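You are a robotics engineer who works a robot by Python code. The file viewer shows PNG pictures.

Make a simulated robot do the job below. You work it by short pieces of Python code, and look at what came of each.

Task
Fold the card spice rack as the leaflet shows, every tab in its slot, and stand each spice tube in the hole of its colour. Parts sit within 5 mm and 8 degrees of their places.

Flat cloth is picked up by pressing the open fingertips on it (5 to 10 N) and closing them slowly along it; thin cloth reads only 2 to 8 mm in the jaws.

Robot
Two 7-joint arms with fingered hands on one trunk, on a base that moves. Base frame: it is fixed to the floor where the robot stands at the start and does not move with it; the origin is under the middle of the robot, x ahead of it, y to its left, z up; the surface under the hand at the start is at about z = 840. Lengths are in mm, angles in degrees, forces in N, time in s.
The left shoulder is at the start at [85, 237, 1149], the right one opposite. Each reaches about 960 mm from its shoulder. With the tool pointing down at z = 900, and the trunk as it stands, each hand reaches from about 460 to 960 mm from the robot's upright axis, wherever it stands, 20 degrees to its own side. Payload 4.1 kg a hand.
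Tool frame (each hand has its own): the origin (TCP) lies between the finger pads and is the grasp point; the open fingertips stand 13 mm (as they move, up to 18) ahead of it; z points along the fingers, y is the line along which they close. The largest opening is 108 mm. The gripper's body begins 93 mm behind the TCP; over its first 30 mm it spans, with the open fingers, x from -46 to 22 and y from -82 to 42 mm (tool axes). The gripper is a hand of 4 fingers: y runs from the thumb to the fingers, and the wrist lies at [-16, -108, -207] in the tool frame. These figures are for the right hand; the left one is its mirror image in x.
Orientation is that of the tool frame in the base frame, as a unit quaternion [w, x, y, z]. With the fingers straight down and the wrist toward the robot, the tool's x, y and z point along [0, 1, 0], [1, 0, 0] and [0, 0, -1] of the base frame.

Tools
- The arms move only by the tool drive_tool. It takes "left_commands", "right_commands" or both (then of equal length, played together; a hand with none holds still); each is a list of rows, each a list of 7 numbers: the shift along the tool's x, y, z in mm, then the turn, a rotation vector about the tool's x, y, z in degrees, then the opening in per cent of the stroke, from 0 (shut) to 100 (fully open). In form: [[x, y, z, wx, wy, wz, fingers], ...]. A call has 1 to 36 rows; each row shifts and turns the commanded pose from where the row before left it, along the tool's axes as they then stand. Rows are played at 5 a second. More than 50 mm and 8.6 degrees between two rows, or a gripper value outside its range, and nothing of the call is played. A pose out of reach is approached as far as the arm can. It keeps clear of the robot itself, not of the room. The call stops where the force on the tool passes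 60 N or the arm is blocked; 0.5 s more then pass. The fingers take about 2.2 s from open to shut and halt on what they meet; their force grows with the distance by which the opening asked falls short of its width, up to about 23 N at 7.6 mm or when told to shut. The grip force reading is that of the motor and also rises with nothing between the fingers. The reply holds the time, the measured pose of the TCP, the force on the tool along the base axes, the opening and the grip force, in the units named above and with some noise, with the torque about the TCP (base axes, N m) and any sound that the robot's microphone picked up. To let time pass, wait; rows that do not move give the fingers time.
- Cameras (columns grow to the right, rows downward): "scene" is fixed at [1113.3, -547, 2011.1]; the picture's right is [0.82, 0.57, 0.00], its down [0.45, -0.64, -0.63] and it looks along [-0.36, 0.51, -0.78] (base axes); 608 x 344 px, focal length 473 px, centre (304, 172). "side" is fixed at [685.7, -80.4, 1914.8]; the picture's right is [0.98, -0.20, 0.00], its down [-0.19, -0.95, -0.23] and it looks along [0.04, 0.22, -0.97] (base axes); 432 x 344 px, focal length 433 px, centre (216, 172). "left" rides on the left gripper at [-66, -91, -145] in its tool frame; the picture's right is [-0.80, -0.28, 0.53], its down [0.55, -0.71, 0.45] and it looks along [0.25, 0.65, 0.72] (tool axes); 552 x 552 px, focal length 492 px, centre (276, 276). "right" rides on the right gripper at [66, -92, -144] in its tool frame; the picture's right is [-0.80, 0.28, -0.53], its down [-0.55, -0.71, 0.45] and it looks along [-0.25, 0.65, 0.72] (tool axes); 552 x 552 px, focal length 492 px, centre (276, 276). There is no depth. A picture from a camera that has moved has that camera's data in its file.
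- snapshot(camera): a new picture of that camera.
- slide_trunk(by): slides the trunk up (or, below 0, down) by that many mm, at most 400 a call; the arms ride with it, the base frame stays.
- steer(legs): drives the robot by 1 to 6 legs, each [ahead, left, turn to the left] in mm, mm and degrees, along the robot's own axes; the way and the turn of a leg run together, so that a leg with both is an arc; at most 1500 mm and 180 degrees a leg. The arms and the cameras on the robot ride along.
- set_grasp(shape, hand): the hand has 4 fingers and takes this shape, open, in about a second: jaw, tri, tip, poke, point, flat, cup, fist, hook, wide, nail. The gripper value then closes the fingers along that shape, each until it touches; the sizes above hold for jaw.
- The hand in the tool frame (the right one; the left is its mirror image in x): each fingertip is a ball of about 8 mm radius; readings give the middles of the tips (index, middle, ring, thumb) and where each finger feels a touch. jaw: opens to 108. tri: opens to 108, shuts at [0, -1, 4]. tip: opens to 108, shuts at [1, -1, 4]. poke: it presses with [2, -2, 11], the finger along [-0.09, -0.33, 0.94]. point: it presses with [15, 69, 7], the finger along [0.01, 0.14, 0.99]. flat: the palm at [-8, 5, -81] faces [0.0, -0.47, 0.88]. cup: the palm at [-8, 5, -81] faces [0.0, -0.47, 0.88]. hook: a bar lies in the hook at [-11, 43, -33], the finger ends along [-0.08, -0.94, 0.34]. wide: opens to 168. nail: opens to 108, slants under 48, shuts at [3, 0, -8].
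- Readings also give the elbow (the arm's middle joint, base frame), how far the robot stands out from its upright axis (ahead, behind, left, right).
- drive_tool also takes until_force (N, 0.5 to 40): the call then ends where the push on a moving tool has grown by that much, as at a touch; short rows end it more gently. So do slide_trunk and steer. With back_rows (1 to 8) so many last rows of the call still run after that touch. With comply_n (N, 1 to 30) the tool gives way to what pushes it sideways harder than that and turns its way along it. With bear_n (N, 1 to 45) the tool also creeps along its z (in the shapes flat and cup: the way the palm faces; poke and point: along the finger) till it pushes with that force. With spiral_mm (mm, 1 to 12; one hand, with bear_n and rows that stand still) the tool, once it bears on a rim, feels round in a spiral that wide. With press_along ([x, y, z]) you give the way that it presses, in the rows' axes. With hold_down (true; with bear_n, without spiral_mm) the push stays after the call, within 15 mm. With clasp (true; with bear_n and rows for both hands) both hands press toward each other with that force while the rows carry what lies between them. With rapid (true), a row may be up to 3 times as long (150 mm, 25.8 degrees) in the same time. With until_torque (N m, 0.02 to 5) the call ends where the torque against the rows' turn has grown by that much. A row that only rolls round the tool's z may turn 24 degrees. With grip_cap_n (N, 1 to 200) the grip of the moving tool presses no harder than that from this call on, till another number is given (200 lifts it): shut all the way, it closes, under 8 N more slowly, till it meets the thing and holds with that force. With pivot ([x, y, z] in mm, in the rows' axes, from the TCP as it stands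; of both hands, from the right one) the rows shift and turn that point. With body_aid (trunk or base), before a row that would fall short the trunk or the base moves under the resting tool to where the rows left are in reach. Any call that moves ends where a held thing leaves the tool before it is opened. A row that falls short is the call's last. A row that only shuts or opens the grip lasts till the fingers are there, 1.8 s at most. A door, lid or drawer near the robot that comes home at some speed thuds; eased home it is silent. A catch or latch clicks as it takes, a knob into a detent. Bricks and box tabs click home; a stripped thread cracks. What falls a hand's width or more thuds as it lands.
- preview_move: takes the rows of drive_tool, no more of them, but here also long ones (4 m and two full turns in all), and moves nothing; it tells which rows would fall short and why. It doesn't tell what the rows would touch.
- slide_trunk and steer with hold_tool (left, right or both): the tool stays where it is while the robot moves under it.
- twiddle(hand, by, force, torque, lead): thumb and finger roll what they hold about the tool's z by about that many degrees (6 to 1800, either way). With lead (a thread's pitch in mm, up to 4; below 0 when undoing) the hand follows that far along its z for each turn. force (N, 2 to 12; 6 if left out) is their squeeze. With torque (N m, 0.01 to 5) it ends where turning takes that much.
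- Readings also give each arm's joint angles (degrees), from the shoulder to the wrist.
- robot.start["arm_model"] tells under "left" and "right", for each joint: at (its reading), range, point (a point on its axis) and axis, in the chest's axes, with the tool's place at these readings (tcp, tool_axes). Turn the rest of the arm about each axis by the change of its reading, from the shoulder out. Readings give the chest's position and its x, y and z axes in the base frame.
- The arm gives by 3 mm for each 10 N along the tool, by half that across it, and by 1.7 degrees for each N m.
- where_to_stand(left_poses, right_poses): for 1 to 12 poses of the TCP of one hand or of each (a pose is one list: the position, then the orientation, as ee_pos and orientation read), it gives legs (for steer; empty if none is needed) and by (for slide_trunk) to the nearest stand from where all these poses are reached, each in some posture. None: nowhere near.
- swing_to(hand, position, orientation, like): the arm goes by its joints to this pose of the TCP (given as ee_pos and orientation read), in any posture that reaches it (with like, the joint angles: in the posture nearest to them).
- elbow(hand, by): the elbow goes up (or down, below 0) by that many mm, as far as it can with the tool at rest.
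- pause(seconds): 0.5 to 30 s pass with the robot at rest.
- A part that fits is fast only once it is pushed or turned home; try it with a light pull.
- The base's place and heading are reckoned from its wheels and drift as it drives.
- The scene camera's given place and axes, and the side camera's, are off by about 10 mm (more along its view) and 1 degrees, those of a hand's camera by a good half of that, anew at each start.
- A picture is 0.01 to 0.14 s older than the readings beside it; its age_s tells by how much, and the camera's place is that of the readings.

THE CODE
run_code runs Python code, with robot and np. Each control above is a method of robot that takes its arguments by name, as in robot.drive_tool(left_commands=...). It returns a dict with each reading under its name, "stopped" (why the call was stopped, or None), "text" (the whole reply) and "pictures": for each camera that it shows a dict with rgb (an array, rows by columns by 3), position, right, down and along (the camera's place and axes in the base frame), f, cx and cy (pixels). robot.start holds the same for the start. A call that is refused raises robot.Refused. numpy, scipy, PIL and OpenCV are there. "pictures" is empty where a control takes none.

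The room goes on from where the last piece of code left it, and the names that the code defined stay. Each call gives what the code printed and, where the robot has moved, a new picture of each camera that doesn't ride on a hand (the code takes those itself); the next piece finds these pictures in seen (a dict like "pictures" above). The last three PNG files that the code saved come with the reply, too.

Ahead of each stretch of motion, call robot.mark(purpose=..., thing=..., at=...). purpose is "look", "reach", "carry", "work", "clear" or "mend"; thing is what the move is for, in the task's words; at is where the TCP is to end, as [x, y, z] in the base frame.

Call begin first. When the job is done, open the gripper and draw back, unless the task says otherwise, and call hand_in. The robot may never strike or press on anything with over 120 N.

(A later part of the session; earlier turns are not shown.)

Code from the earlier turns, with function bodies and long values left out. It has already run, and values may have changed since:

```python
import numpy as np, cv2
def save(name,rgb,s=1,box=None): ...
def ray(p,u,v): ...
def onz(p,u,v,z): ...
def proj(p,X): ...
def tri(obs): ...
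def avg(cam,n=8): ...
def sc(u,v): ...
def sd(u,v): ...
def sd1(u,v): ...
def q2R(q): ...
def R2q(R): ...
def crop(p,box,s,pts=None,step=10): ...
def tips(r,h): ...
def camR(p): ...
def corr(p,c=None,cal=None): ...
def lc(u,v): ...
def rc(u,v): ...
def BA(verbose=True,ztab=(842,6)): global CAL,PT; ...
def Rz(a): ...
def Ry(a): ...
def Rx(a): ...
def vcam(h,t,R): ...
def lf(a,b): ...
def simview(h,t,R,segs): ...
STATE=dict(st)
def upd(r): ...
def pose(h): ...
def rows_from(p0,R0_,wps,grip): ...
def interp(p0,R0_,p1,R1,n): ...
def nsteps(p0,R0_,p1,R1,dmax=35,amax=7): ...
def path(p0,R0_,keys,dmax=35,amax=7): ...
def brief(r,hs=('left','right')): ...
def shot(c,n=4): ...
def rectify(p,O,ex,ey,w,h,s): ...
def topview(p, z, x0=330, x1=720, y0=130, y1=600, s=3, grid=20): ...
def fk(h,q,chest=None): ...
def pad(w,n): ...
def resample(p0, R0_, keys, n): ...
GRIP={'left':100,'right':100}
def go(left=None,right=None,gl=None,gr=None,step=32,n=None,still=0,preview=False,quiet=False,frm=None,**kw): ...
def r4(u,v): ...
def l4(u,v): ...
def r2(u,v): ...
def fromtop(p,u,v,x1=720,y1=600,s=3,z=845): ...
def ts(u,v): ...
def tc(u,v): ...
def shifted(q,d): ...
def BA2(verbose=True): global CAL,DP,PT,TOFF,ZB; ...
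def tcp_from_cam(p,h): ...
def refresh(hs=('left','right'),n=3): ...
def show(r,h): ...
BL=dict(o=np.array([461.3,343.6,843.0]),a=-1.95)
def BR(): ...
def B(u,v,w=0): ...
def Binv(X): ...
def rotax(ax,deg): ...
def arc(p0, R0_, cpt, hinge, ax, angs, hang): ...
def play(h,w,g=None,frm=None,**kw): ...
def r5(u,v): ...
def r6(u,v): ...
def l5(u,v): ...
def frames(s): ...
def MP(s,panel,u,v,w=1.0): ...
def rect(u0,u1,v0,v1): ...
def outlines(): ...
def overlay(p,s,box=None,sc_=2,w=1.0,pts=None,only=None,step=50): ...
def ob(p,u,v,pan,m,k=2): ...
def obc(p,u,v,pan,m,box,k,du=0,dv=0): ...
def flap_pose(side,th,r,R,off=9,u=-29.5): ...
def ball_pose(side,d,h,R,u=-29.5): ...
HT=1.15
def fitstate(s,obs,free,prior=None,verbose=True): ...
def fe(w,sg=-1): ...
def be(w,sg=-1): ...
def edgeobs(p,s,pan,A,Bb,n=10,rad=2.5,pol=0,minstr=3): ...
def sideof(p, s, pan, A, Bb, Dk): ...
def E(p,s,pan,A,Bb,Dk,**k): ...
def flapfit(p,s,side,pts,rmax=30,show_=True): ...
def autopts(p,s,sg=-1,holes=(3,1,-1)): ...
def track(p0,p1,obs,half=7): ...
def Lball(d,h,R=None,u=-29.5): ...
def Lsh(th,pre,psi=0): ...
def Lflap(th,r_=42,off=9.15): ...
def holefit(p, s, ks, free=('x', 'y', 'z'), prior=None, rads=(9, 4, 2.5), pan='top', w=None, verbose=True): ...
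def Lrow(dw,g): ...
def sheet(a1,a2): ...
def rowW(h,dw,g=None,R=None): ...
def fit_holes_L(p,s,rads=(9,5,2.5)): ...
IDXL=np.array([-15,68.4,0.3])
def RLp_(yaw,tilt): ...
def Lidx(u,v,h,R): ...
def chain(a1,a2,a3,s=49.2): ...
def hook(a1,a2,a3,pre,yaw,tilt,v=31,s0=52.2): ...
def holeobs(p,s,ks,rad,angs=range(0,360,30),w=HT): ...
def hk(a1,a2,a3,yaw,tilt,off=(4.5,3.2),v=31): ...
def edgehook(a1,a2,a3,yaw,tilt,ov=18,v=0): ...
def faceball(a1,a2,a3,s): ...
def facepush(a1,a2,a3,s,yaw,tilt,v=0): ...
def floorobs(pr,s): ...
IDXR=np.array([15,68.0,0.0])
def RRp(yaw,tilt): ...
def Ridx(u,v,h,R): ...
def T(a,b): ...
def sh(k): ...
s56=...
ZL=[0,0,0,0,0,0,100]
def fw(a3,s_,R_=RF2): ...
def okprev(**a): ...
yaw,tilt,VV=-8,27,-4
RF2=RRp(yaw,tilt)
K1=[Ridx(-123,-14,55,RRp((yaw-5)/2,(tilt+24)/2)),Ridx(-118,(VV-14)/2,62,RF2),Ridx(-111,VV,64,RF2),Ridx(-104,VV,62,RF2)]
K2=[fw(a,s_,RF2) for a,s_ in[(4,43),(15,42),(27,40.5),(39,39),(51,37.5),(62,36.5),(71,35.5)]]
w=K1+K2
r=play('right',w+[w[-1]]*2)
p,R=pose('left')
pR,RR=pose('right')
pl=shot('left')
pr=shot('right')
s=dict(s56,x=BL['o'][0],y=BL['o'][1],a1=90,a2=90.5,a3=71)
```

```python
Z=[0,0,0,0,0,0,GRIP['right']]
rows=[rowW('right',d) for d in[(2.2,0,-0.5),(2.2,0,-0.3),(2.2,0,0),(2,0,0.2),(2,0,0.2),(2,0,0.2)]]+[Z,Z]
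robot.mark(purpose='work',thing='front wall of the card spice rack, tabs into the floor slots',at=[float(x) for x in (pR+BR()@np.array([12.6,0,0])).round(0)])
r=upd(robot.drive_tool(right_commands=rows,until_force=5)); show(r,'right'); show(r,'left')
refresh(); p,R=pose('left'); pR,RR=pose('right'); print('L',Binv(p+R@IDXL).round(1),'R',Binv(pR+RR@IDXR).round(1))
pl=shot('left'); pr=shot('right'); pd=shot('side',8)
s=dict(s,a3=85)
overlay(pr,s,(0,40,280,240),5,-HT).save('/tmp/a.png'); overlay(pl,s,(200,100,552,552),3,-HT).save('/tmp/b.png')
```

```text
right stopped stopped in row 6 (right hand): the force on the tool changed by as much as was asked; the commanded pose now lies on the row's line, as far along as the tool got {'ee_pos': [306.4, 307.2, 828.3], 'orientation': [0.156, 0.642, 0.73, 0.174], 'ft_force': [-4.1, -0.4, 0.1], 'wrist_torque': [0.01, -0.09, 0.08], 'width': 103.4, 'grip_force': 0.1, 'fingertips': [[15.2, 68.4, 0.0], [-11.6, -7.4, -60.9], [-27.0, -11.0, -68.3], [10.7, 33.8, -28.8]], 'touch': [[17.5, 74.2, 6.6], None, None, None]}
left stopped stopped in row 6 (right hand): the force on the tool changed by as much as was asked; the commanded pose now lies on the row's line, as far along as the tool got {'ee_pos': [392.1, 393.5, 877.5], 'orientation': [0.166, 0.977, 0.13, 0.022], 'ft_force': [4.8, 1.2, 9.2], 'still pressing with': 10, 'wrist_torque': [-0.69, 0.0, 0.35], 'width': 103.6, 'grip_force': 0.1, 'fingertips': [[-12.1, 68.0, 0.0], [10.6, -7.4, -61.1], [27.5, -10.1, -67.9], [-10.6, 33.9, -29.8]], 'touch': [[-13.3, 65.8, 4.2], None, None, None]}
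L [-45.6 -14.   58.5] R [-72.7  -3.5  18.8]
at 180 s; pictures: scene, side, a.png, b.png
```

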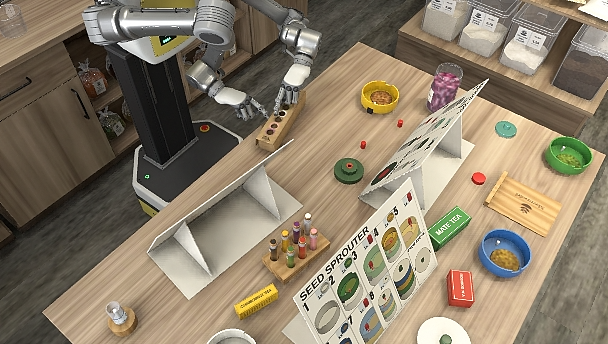

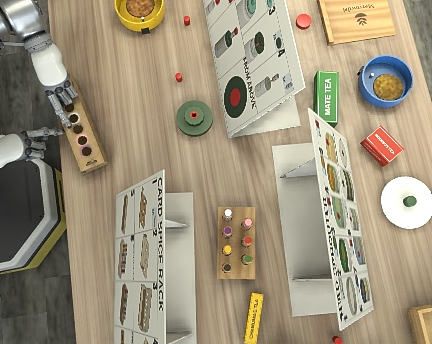

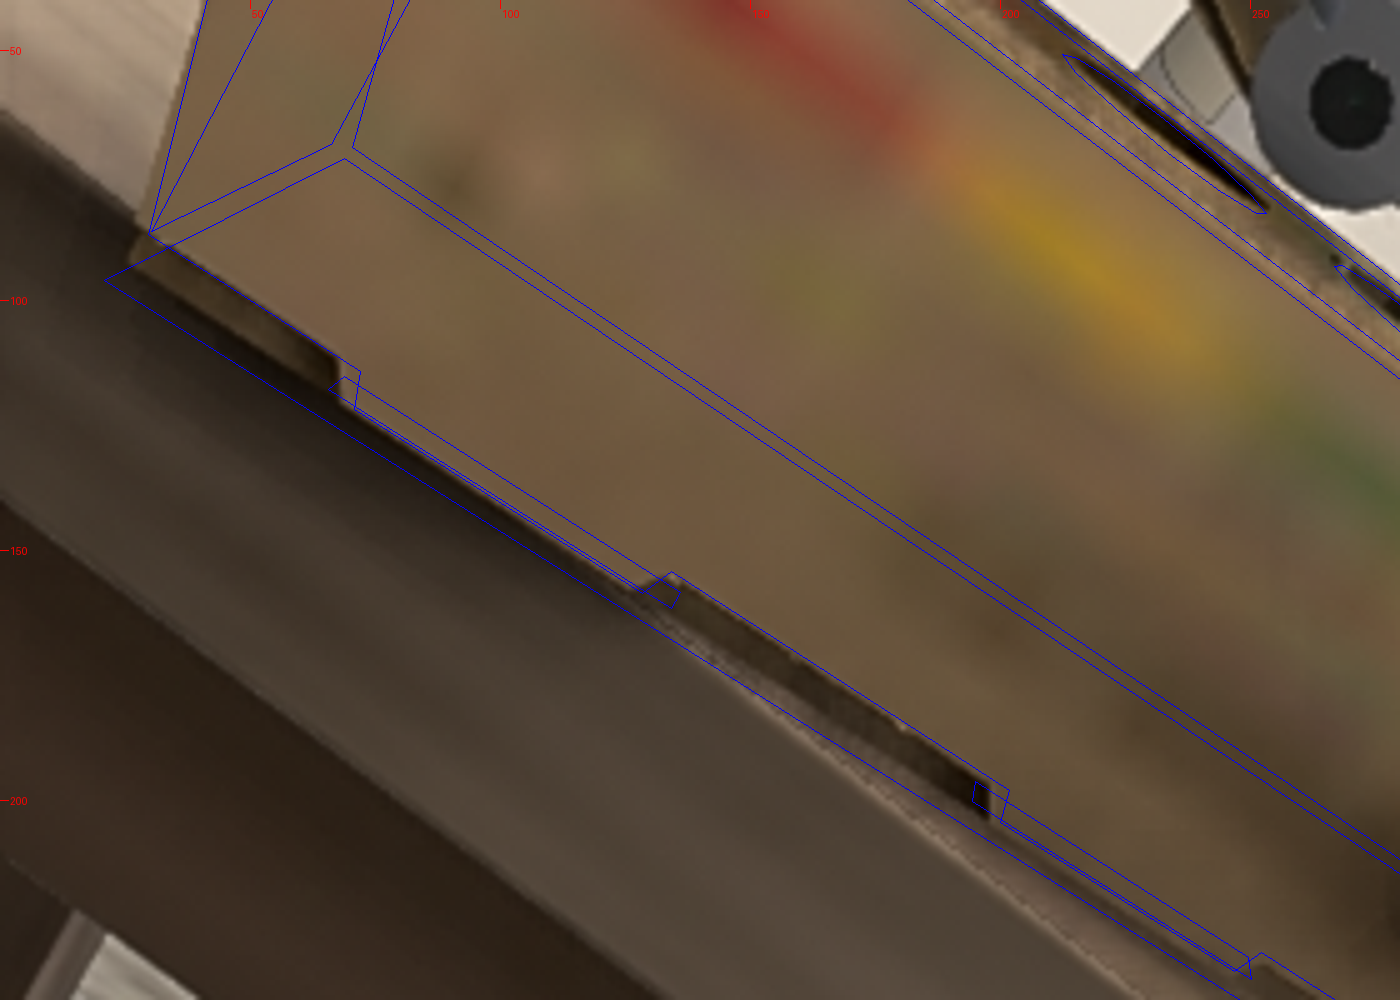

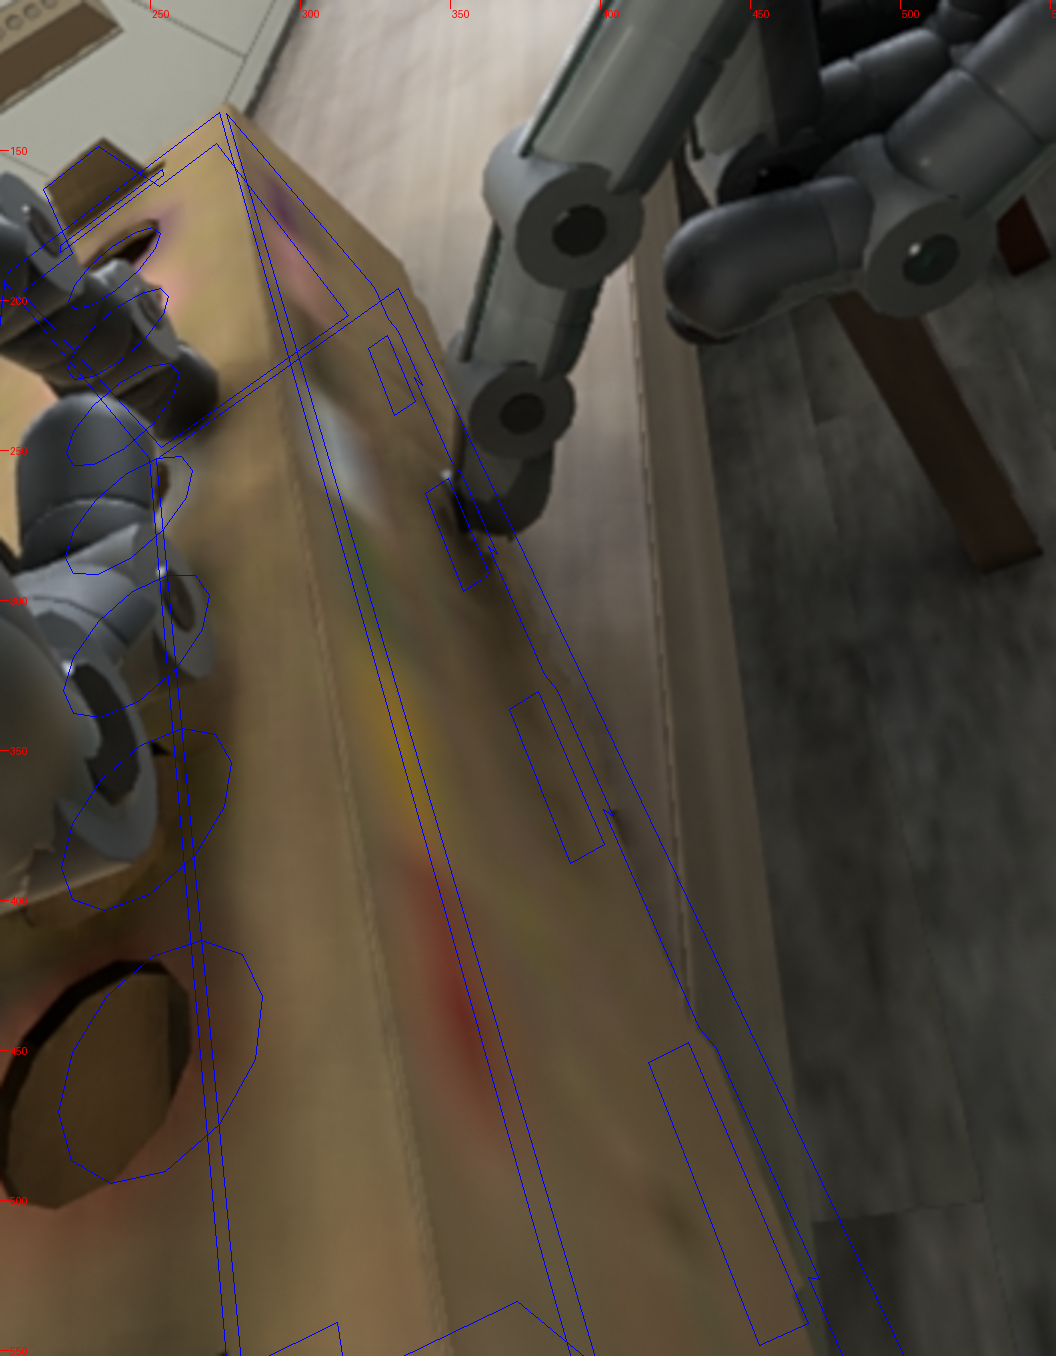

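```python
ps=shot('scene',8)
bq=(0,40,280,240); bl=(200,100,552,552)
s=dict(s,a3=78.5,yaw=13,x=438,y=353.7)
overlay(pd,s,(35,65,125,180),8,-HT).save('/tmp/a.png'); overlay(pl,s,(200,100,552,552),3,-HT).save('/tmp/b.png'); overlay(pr,s,(0,0,400,300),3,-HT).save('/tmp/c.png')
```

```text
at 180 s; pictures: a.png, b.png, c.png
```

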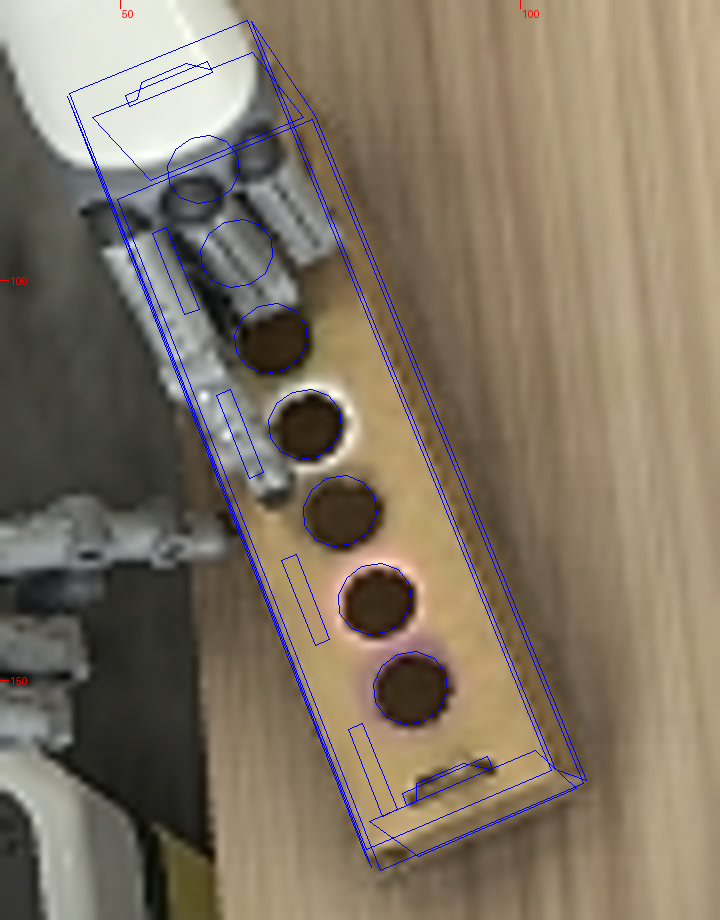

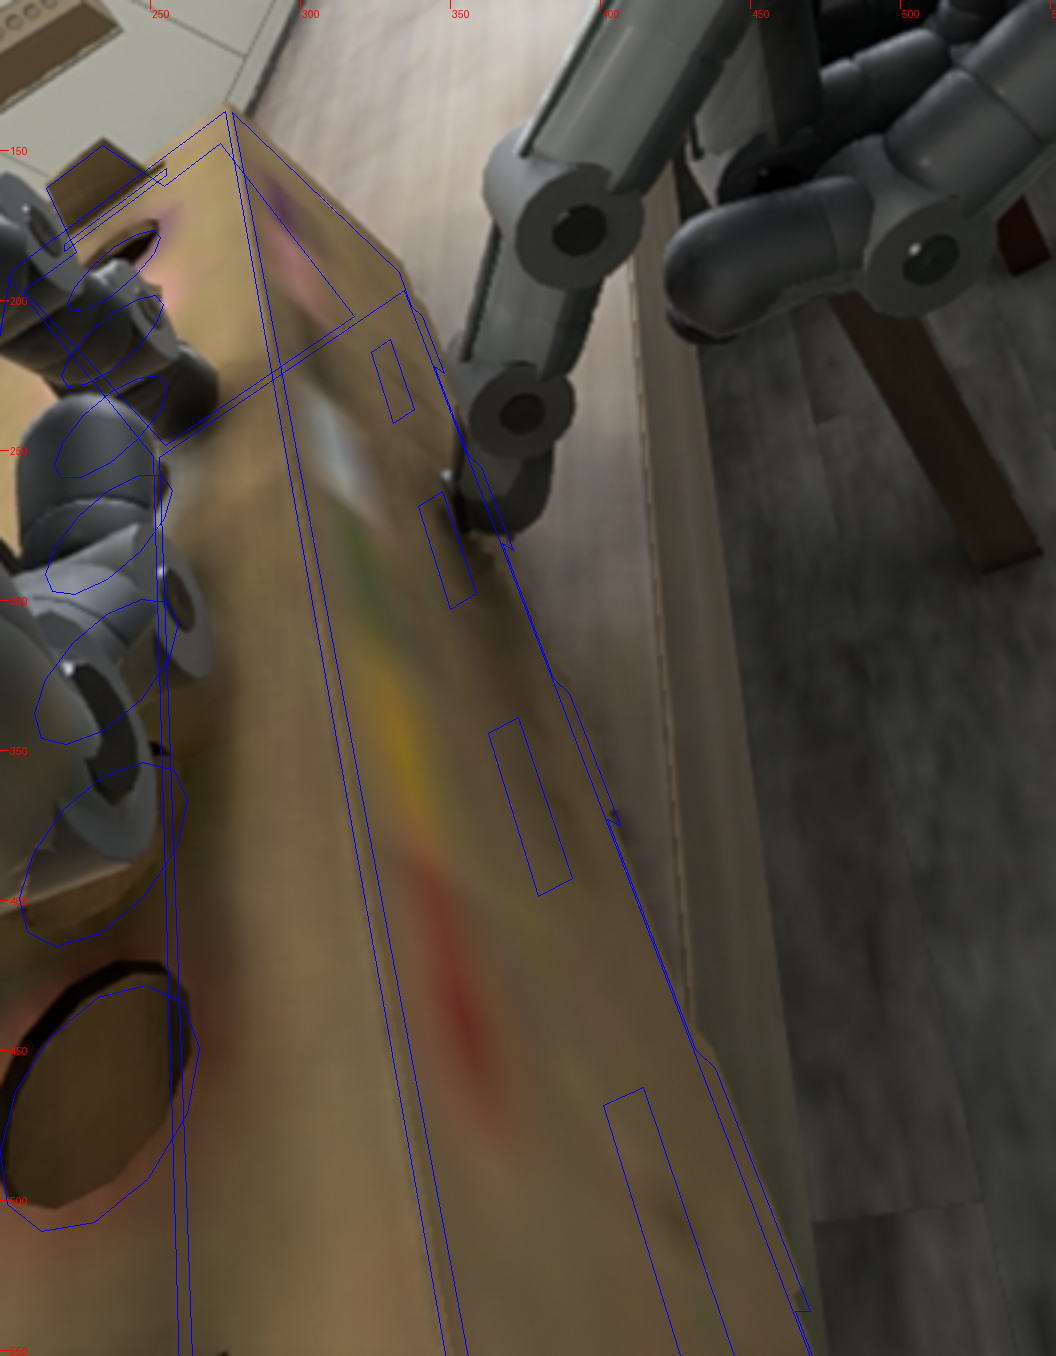

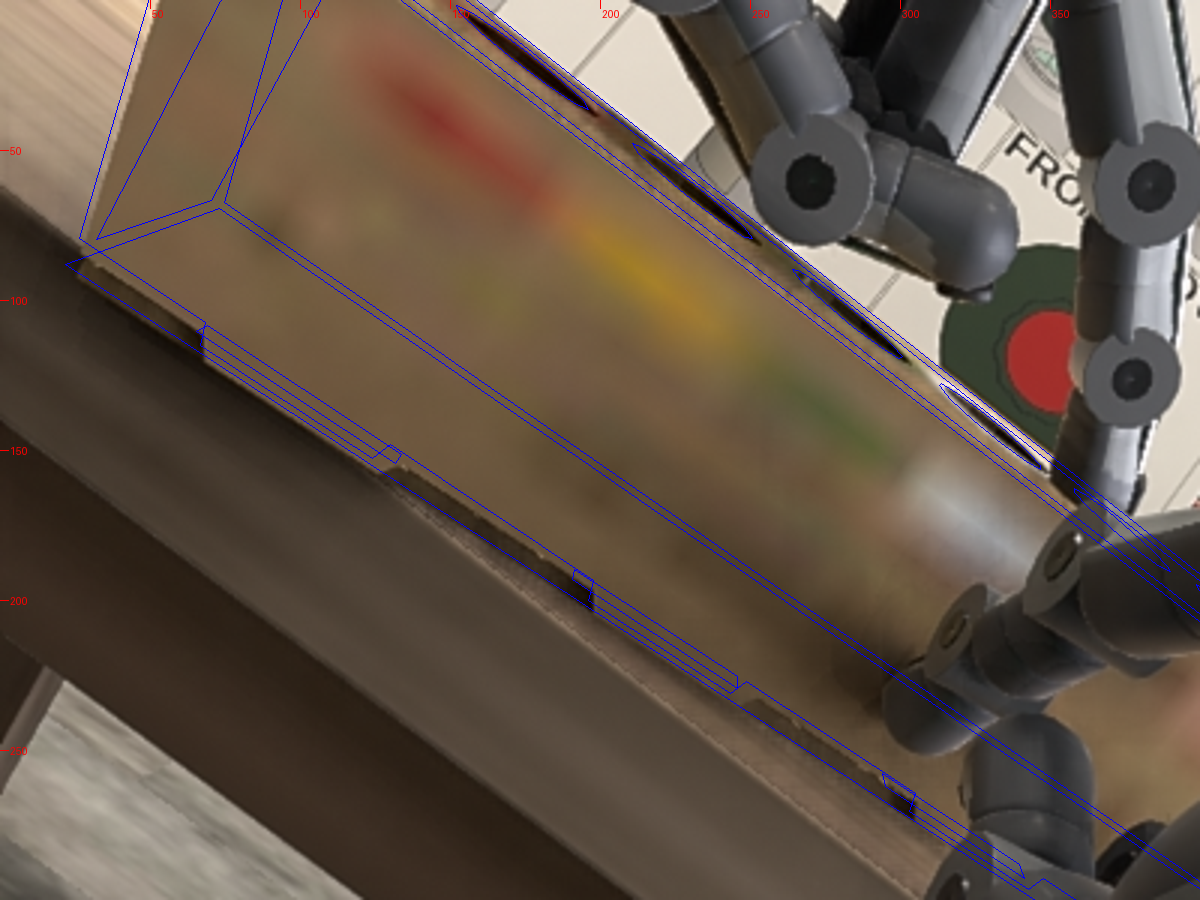

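```python
BL['o']=np.array([437.5,353.6,841.1]); BL['a']=13.2
pR,RR=pose('right'); c=Binv(pR+RR@IDXR); print(c.round(1))
RB=RRp(-8,27)
K1=[Ridx(-82,-5,23,RB),Ridx(-91,-9,33,RB),Ridx(-93,-14,48,RB)]
FJ=np.array([0,61.5,4.])   # between index and middle tip, jaw open
def Rfin(u,v,h,R): return (B(u,v,h)-R@FJ,R)
VJ=-76
K2=[Rfin(-84,-40,72,RRp(-8,26)),Rfin(-40,-66,76,RRp(-4,20)),Rfin(8,VJ,72,RRp(0,14)),Rfin(15,VJ,58,RRp(0,10)),Rfin(15,VJ,41,RRp(0,9))]
for q,Q in K2: print('thumb',Binv(q+Q@np.array([-7,-61,2.])).round(0),'ring',Binv(q+Q@np.array([-28,62,0.])).round(0))
w2,L_=resample(*K1[-1],K2,8); print(L_)
okprev(right_commands=rows_from(pR,RR,K1+w2,100))
```

```text
[-75.6  -6.2  18.8]
thumb [-195.  -31.   20.] ring [-89. -68.  76.]
thumb [-156.  -65.   36.] ring [-43. -94.  80.]
thumb [-111.  -83.   44.] ring [   8. -104.   76.]
thumb [-106.  -83.   39.] ring [  15. -104.   62.]
thumb [-106.  -83.   24.] ring [  15. -104.   45.]
173.14218625371598
every row is in reach
at 180 s; pictures: scene, side
```

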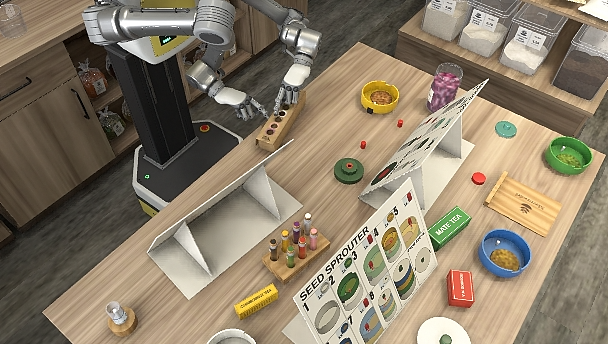

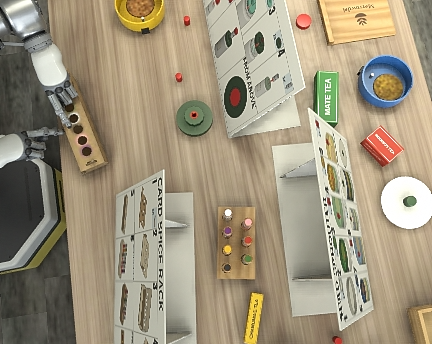

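```python
robot.mark(purpose='mend',thing='front wall of the card spice rack (grip across the rack to lift its tabs over the lip)',at=[float(x) for x in K2[-1][0].round(0)])
r=play('right',K1)
r=upd(robot.set_grasp(shape='jaw',hand='right')); GRIP['right']=100; show(r,'right'); show(r,'left')
refresh(); pR,RR=pose('right')
pl=shot('left'); pr=shot('right'); pd=shot('side',8)
s=dict(s,a3=52,x=BL['o'][0],y=BL['o'][1],yaw=BL['a'])
overlay(pd,s,(35,65,125,180),8,-HT).save('/tmp/a.png'); overlay(pr,s,(0,0,552,400),2,-HT).save('/tmp/c.png')
```

```text
right stopped None {'ee_pos': [293.3, 298.9, 860.1], 'orientation': [0.157, 0.657, 0.718, 0.17], 'ft_force': [-0.2, -0.6, 0.4], 'wrist_torque': [0.0, 0.01, 0.0], 'width': 0.0, 'grip_force': 0.0, 'fingertips': [[15.1, 68.8, -1.5], [-11.6, -7.4, -60.9], [-27.0, -11.0, -68.3], [10.7, 33.8, -28.8]]}
right stopped None {'ee_pos': [293.1, 299.1, 860.0], 'orientation': [0.157, 0.657, 0.718, 0.17], 'ft_force': [-0.5, 0.8, 0.2], 'wrist_torque': [-0.05, 0.01, 0.0], 'width': 103.5, 'grip_force': 0.0, 'fingertips': [[8.8, 61.0, 3.8], [-9.9, 54.7, 4.5], [-28.9, 54.1, 2.0], [-6.0, -53.7, 3.7]]}
left stopped None {'ee_pos': [392.1, 392.9, 876.1], 'orientation': [0.166, 0.977, 0.129, 0.021], 'ft_force': [2.6, -0.3, 10.2], 'still pressing with': 10, 'wrist_torque': [-0.67, 0.06, 0.18], 'width': 103.9, 'grip_force': 0.1, 'fingertips': [[-15.2, 67.4, -0.2], [10.6, -7.4, -61.1], [27.5, -10.1, -67.9], [-10.6, 33.9, -29.8]], 'touch': [[-16.4, 66.2, 3.8], None, None, None]}
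at 182 s; pictures: scene, side, a.png, c.png
```

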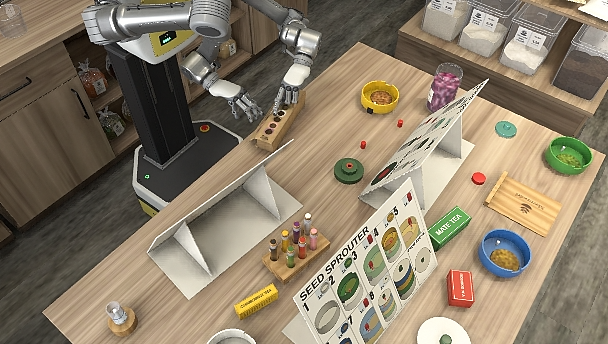

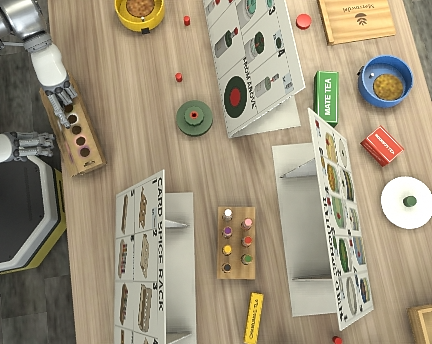

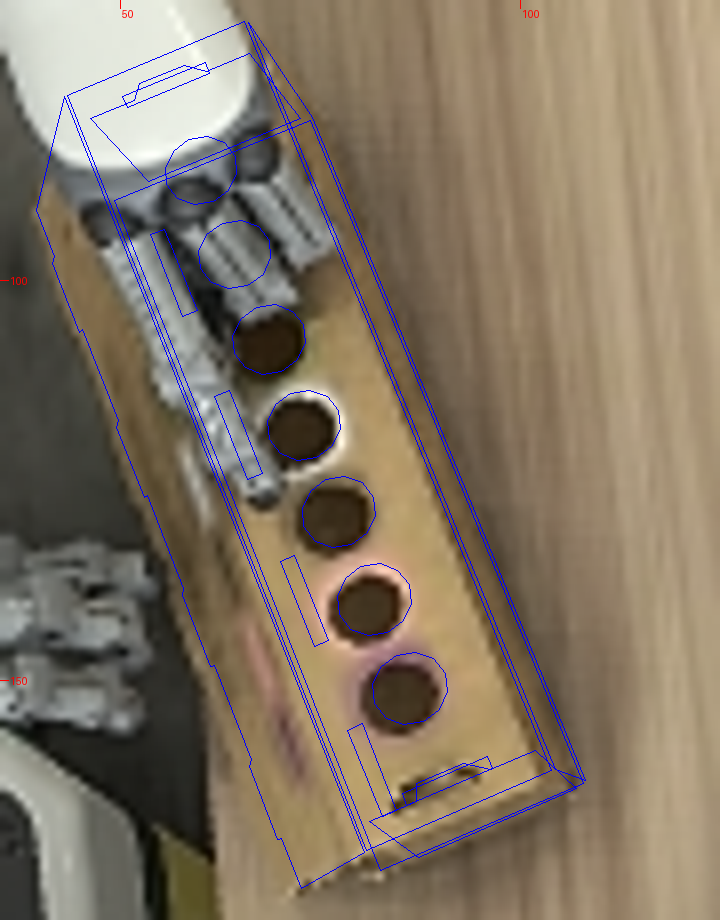

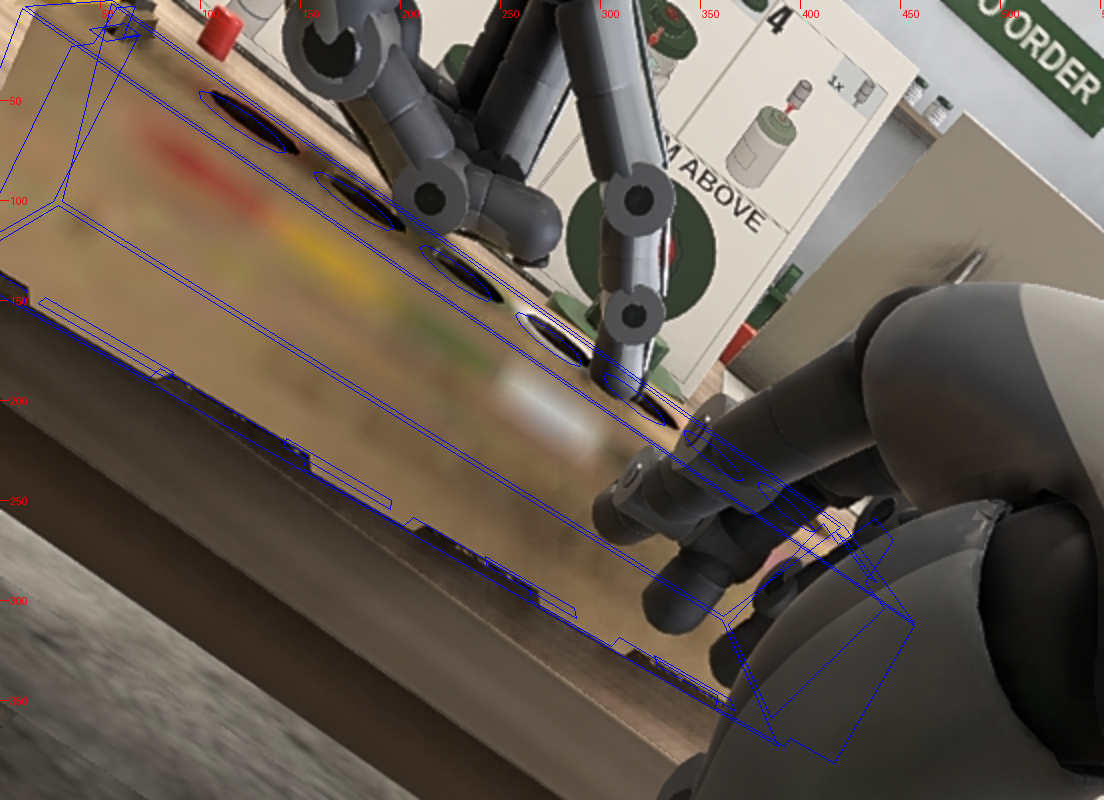

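```python
bd=(35,65,125,180); b2=(0,0,552,400)
o=[obc(pd,301,428,'top',(82,0,-HT),bd,8),obc(pd,366,608,'top',(82,-62,-HT),bd,8),obc(pd,399,698,'top',(82,-93,-HT),bd,8),obc(pd,297,893,'front',(161.2,-124.6,0),bd,8),
   obc(pr,254,123,'top',(82,93,-HT),b2,2),obc(pr,364,203,'top',(82,62,-HT),b2,2),obc(pr,466,276,'top',(82,31,-HT),b2,2),obc(pr,559,341,'top',(82,0,-HT),b2,2),
   obc(pr,310,472,'front',(164.2,44,-HT),b2,2),obc(pr,538,603,'front',(164.2,-18,-HT),b2,2),obc(pr,28,303,'front',(164.2,106,-HT),b2,2)]
s57=fitstate(s,o,['x','y','yaw','a3','z'],prior=dict(z=(841.3,0.7)))
BL['o']=np.array([s57['x'],s57['y'],841.1]); BL['a']=s57['yaw']
K2=[Rfin(-84,-44,72,RRp(-8,26)),Rfin(-40,-68,76,RRp(-4,20)),Rfin(8,VJ,72,RRp(0,14)),Rfin(15,VJ,58,RRp(0,10)),Rfin(15,VJ,41,RRp(0,9))]
pR,RR=pose('right'); w2,L_=resample(pR,RR,K2,9)
if okprev(right_commands=rows_from(pR,RR,w2,100)):
    r=play('right',w2,grip_cap_n=200); show(r,'left')
    refresh(); pR,RR=pose('right'); print([Binv(t).round(1) for t in tips(r,'right')]); print(r['right_joint angles'])
    pl=shot('left'); pr=shot('right'); pd=shot('side',8); ps=shot('scene',8)
    overlay(pr,s57,None,2,-HT).save('/tmp/a.png'); overlay(pl,s57,(200,0,552,552),2,-HT).save('/tmp/b.png'); crop(ps,(215,55,335,165),8).save('/tmp/c.png')
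```

```text
{'x': 436.0, 'y': 350.8, 'yaw': 12.4, 'z': 842.5, 'roll': 0, 'pitch': 0.0, 'aR': 90, 'aL': 90.5, 'a1': 90, 'a2': 90.5, 'a3': 51.9}
[[-0.7, 1.0], [0.0, -0.0], [0.4, -0.2], [-1.0, 0.5], [-0.7, 0.2], [-0.1, -0.1], [-0.4, -0.3], [-0.3, 0.5], [0.1, -1.4], [-0.4, -0.1], [1.3, 0.8]]
every row is in reach
right stopped None {'ee_pos': [405.6, 266.8, 874.5], 'orientation': [0.05, 0.625, 0.776, 0.063], 'ft_force': [1.3, 0.1, 0.8], 'wrist_torque': [0.07, -0.05, -0.02], 'width': 104.6, 'grip_force': 0.0, 'fingertips': [[7.7, 61.7, 2.9], [-9.9, 62.1, 5.2], [-27.9, 62.3, 0.0], [-6.6, -61.5, 2.6]], 'touch': [[9.2, 50.3, -10.0], None, None, None]}
left stopped None {'ee_pos': [391.8, 392.8, 876.3], 'orientation': [0.165, 0.978, 0.127, 0.023], 'ft_force': [1.3, 1.5, 9.8], 'still pressing with': 10, 'wrist_torque': [-0.69, -0.02, 0.09], 'width': 0.0, 'grip_force': 0.1, 'fingertips': [[-14.6, 68.4, -0.7], [10.6, -7.4, -61.1], [27.5, -10.1, -67.9], [-10.6, 33.9, -29.8]], 'touch': [[-14.8, 65.6, 4.3], None, None, None]}
[array([ 13.7, -67.9,  40.4]), array([ 14.4, -85.5,  38.2]), array([  13.7, -103.6,   43.4]), array([-108.,  -82.,   21.])]
[118.4, 37.4, -126.2, 120.2, -143.6, 48.7, -53.3]
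at 185 s; pictures: scene, side, a.png, b.png, c.png
```

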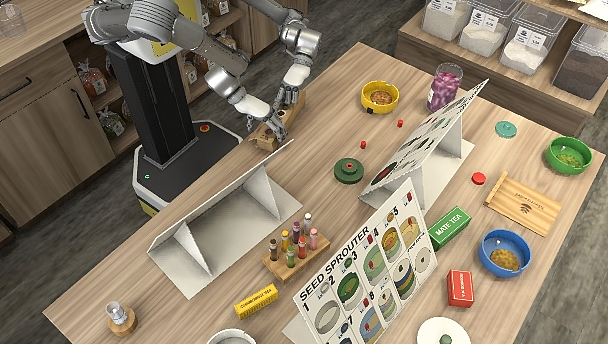

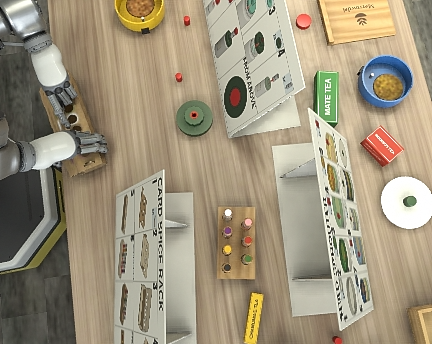

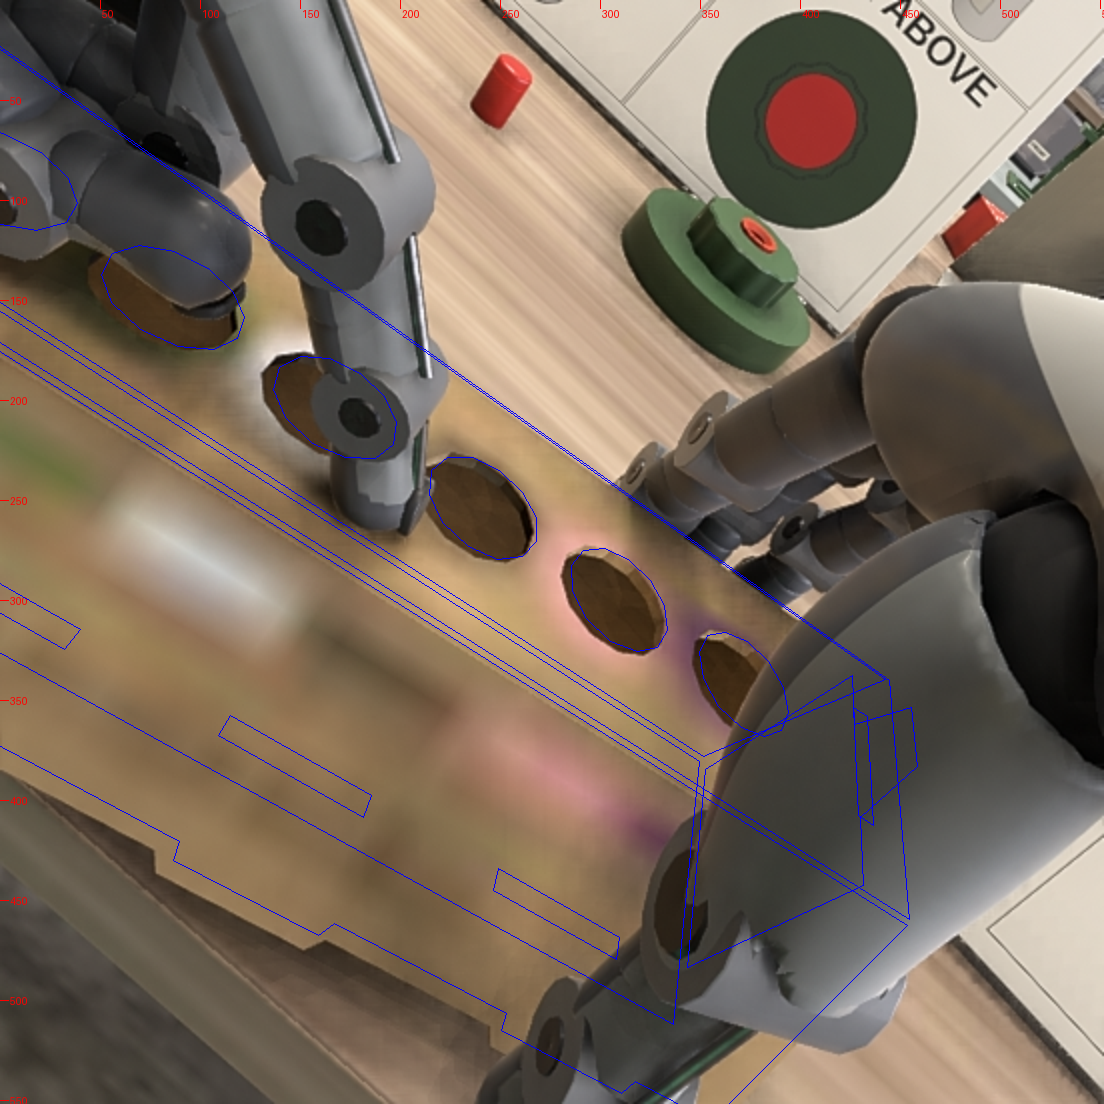

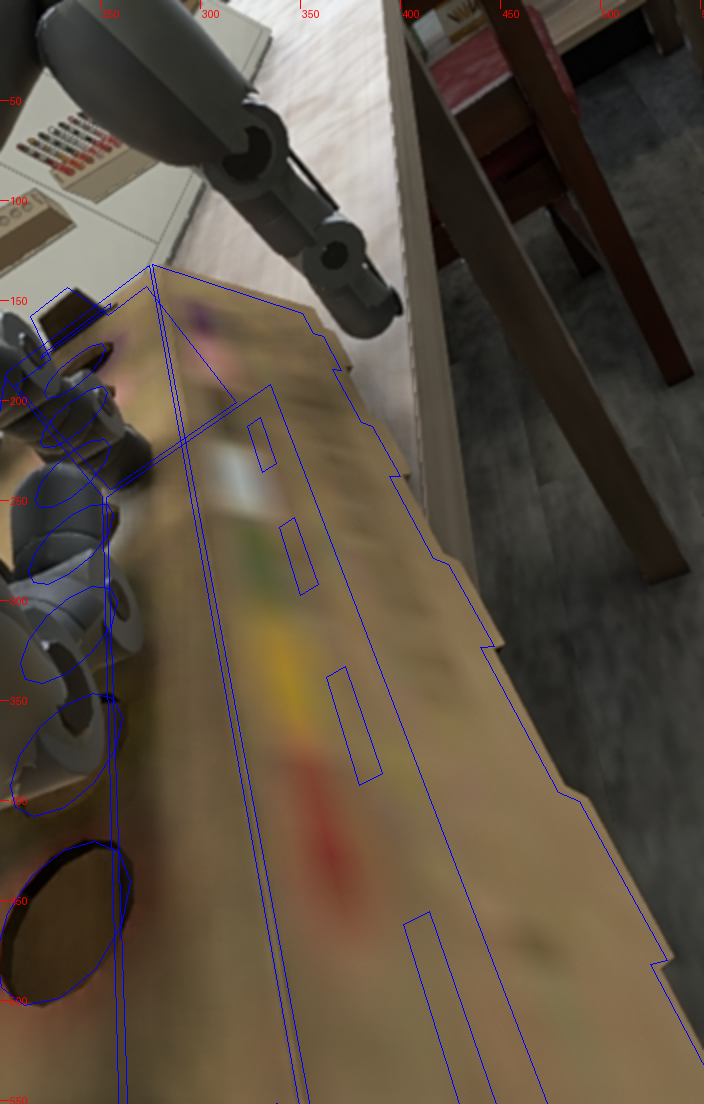

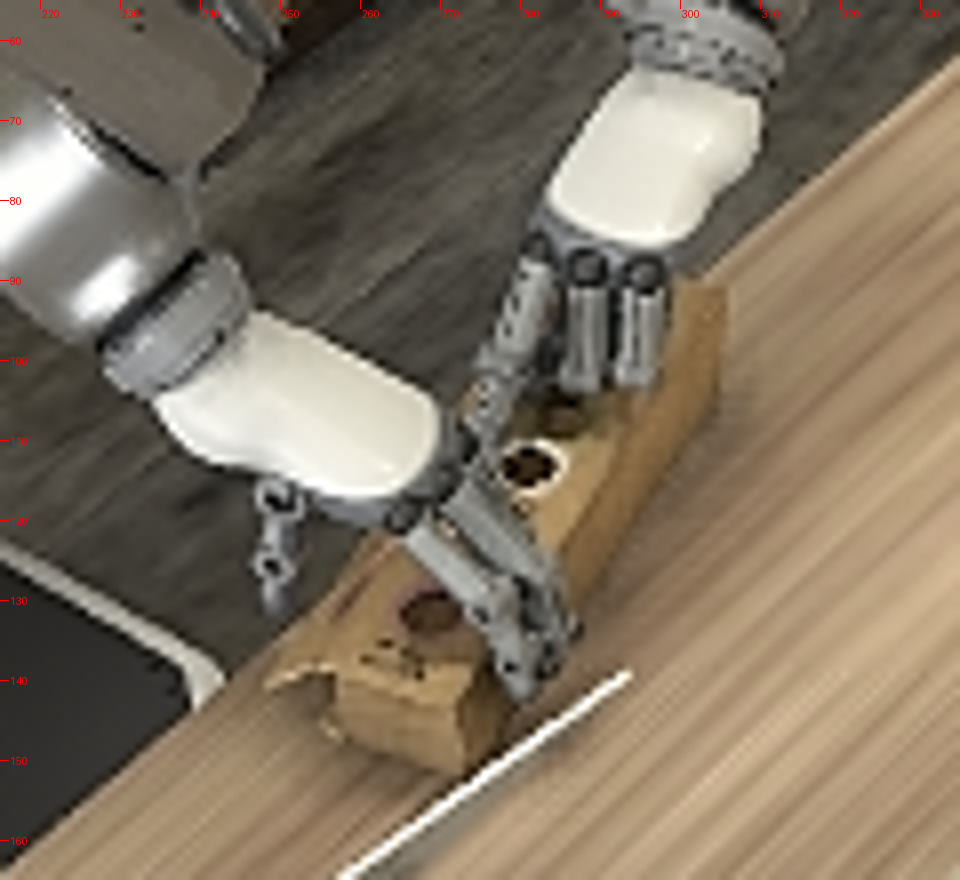

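```python
pR,RR=pose('right'); print('edge',Binv(pR+RR@np.array([9.2,50.3,-10])).round(1))
def jawpose(th,fi,v=VJ,z=7.5):
    th=np.array(th,float); fi=np.array(fi,float); d=fi-th; D=np.linalg.norm(d); tau=np.degrees(np.arctan2(d[1],d[0])); w=(D-17)/106.2
    R=RRp(0,tau); yf=8+53.7*w
    return (B(fi[0],v,fi[1])-R@np.array([0,yf,z]),R),100*w
seq=[((-104,21.5),(13.8,39.5),4.5),((-98,21.5),(13,39.5),5.5),((-93,21),(12.3,39.5),6),((-88,20),(11.6,39.5),6.8),((-83,19),(11,39.5),7.5)]
w=[];g=[]
for th,fi,z in seq:
    k,w_=jawpose(th,fi,z=z); w.append(k); g.append(min(w_,100))
print(np.round(g,1))
robot.mark(purpose='work',thing='front wall of the card spice rack',at=[float(x) for x in w[-1][0].round(0)])
r=play('right',w+[w[-1]]*2,g+[g[-1]]*2); show(r,'left')
refresh(); pR,RR=pose('right'); print([Binv(t).round(1) for t in tips(r,'right')]); print([Binv(pR+RR@np.array(t)).round(1) for t in r.get('right_touch',[]) if t is not None])
pl=shot('left'); pr=shot('right'); pd=shot('side',8); ps=shot('scene',8)
s=dict(s57,a3=68)
overlay(pr,s,(0,150,450,552),2,-HT).save('/tmp/a.png'); overlay(pl,s,(200,0,552,552),2,-HT).save('/tmp/b.png')
```

```text
edge [  1.3 -65.3  52.6]
[96.2 89.9 84.7 79.6 74.6]
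right stopped None {'ee_pos': [414.9, 267.3, 876.7], 'orientation': [0.063, 0.623, 0.776, 0.08], 'ft_force': [-0.2, -0.3, -0.6], 'mean force': [0.6, -0.04, -0.23], 'wrist_torque': [0.0, 0.1, -0.05], 'width': 74.1, 'grip_force': 1.2, 'fingertips': [[8.7, 44.6, 4.4], [-10.1, 45.9, 3.9], [-28.0, 46.9, 0.6], [-4.3, -43.7, 3.2]], 'touch': [[9.1, 39.3, 3.6], [-9.5, 38.4, 2.7], None, [-5.3, -36.3, 7.0]]}
left stopped None {'ee_pos': [390.5, 393.3, 877.6], 'orientation': [0.165, 0.978, 0.126, 0.022], 'ft_force': [0.7, 0.3, 9.8], 'mean force': [0.26, 0.74, 10.53], 'still pressing with': 10, 'wrist_torque': [-0.69, -0.05, -0.01], 'width': 0.0, 'grip_force': 0.1, 'fingertips': [[-14.6, 68.4, -0.7], [10.6, -7.4, -61.1], [27.5, -10.1, -67.9], [-10.6, 33.9, -29.8]], 'touch': [[-15.7, 65.3, 5.4], None, None, None]}
[array([  6. , -68.3,  40.3]), array([  7.2, -87.1,  41.1]), array([   7.6, -105. ,   44.5]), array([-80.7, -81.4,  23.6])]
[array([  0.9, -67.8,  39.9]), array([ -0.1, -86.5,  40.5]), array([-72.4, -82.4,  21.2])]
at 187 s; pictures: scene, side, a.png, b.png
```

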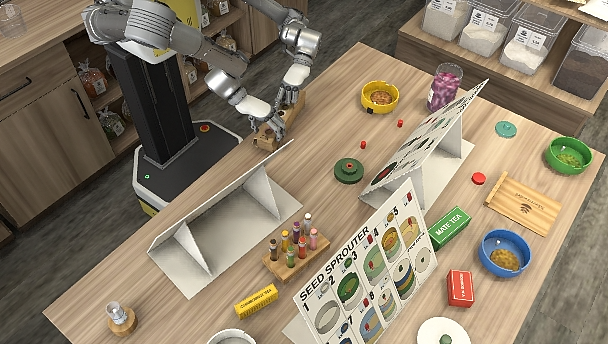

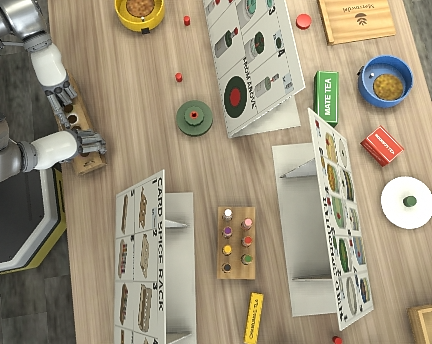

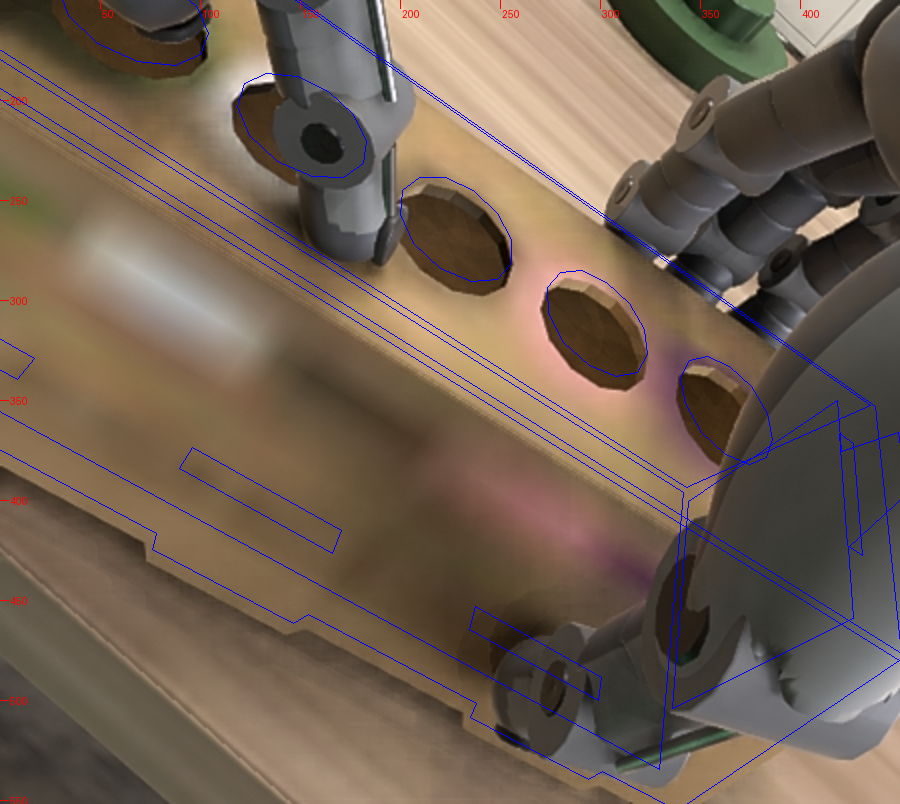

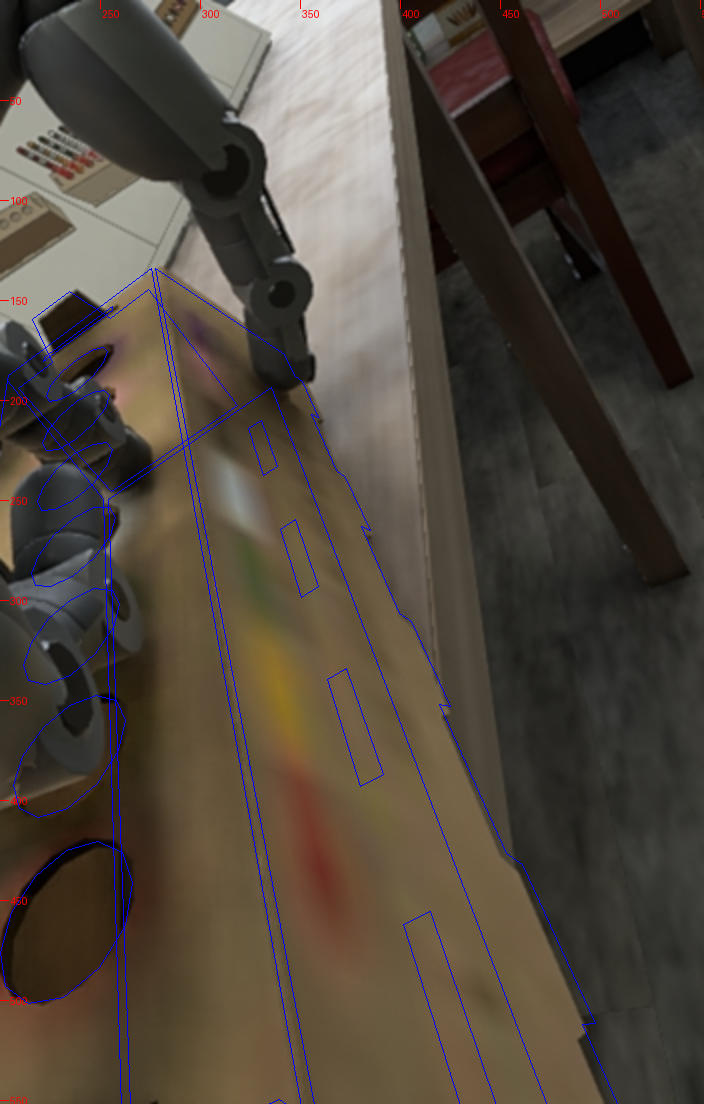

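```python
def about(k,pt,Q,d=(0,0,0)):
    return (pt+Q@(k[0]-pt)+BR()@np.array(d,float),Q@k[1])
pR,RR=pose('right'); piv=B(6,VJ,40.5); vax=BR()@np.array([0,1.,0])
w=[about((pR,RR),piv,rotax(vax,a)) for a in(1.0,2.0,3.0)]
for q,Q in w: print(Binv(q+Q@np.array([-4.3,-43.7,3.2])).round(1))
w+=[w[-1]]*2
ll=[rowW('left',(0.3,0,d)) for d in(4.5,3,2.3)]+[ZL]*2
robot.mark(purpose='work',thing='front wall of the card spice rack, tabs over the floor lip',at=[float(x) for x in w[-1][0].round(0)])
r=upd(robot.drive_tool(left_commands=ll,right_commands=rows_from(pR,RR,w,GRIP['right']))); show(r,'right'); show(r,'left')
refresh(); p,R=pose('left'); pR,RR=pose('right'); print('L',Binv(p+R@IDXL).round(1),[Binv(t).round(1) for t in tips(r,'right')])
pl=shot('left'); pr=shot('right'); pd=shot('side',8); ps=shot('scene',8)
s=dict(s57,a2=86.5,a3=72,x=434)
overlay(pr,s,(0,150,450,552),2,-HT).save('/tmp/a.png'); overlay(pl,s,(200,0,552,552),2,-HT).save('/tmp/b.png'); overlay(ps,s,(240,120,290,160),20,-HT).save('/tmp/c.png')
```

```text
[-80.7 -81.4  24.9]
[-81.  -81.4  26.5]
[-81.2 -81.4  28. ]
right stopped None {'ee_pos': [413.5, 267.2, 878.9], 'orientation': [0.049, 0.625, 0.777, 0.059], 'ft_force': [0.2, 0.0, 0.2], 'mean force': [0.17, 1.13, -0.64], 'wrist_torque': [0.02, 0.02, -0.01], 'width': 74.7, 'grip_force': 0.1, 'fingertips': [[9.0, 46.9, 3.8], [-10.1, 45.9, 3.9], [-28.3, 49.4, 0.7], [-5.3, -45.4, 3.3]], 'touch': [[8.4, 39.0, 4.2], [-9.1, 39.1, 3.2], None, [-5.1, -37.7, 7.7]]}
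left stopped None {'ee_pos': [391.4, 394.3, 882.8], 'orientation': [0.156, 0.98, 0.125, 0.02], 'ft_force': [-0.8, 0.0, 1.4], 'mean force': [0.3, -1.11, 2.56], 'wrist_torque': [-0.15, 0.02, 0.02], 'width': 103.7, 'grip_force': 0.1, 'fingertips': [[-14.5, 64.1, 2.1], [10.6, -7.4, -61.1], [27.5, -10.1, -67.9], [-10.6, 33.9, -29.8]], 'touch': [[-15.3, 62.1, 7.3], None, None, None]}
L [-47.4 -14.5  61.1] [array([  7. , -67.9,  41.2]), array([  6., -87.,  41.]), array([   9. , -105.2,   44.7]), array([-84.3, -82.1,  27.6])]
at 189 s; pictures: scene, side, a.png, b.png, c.png
```

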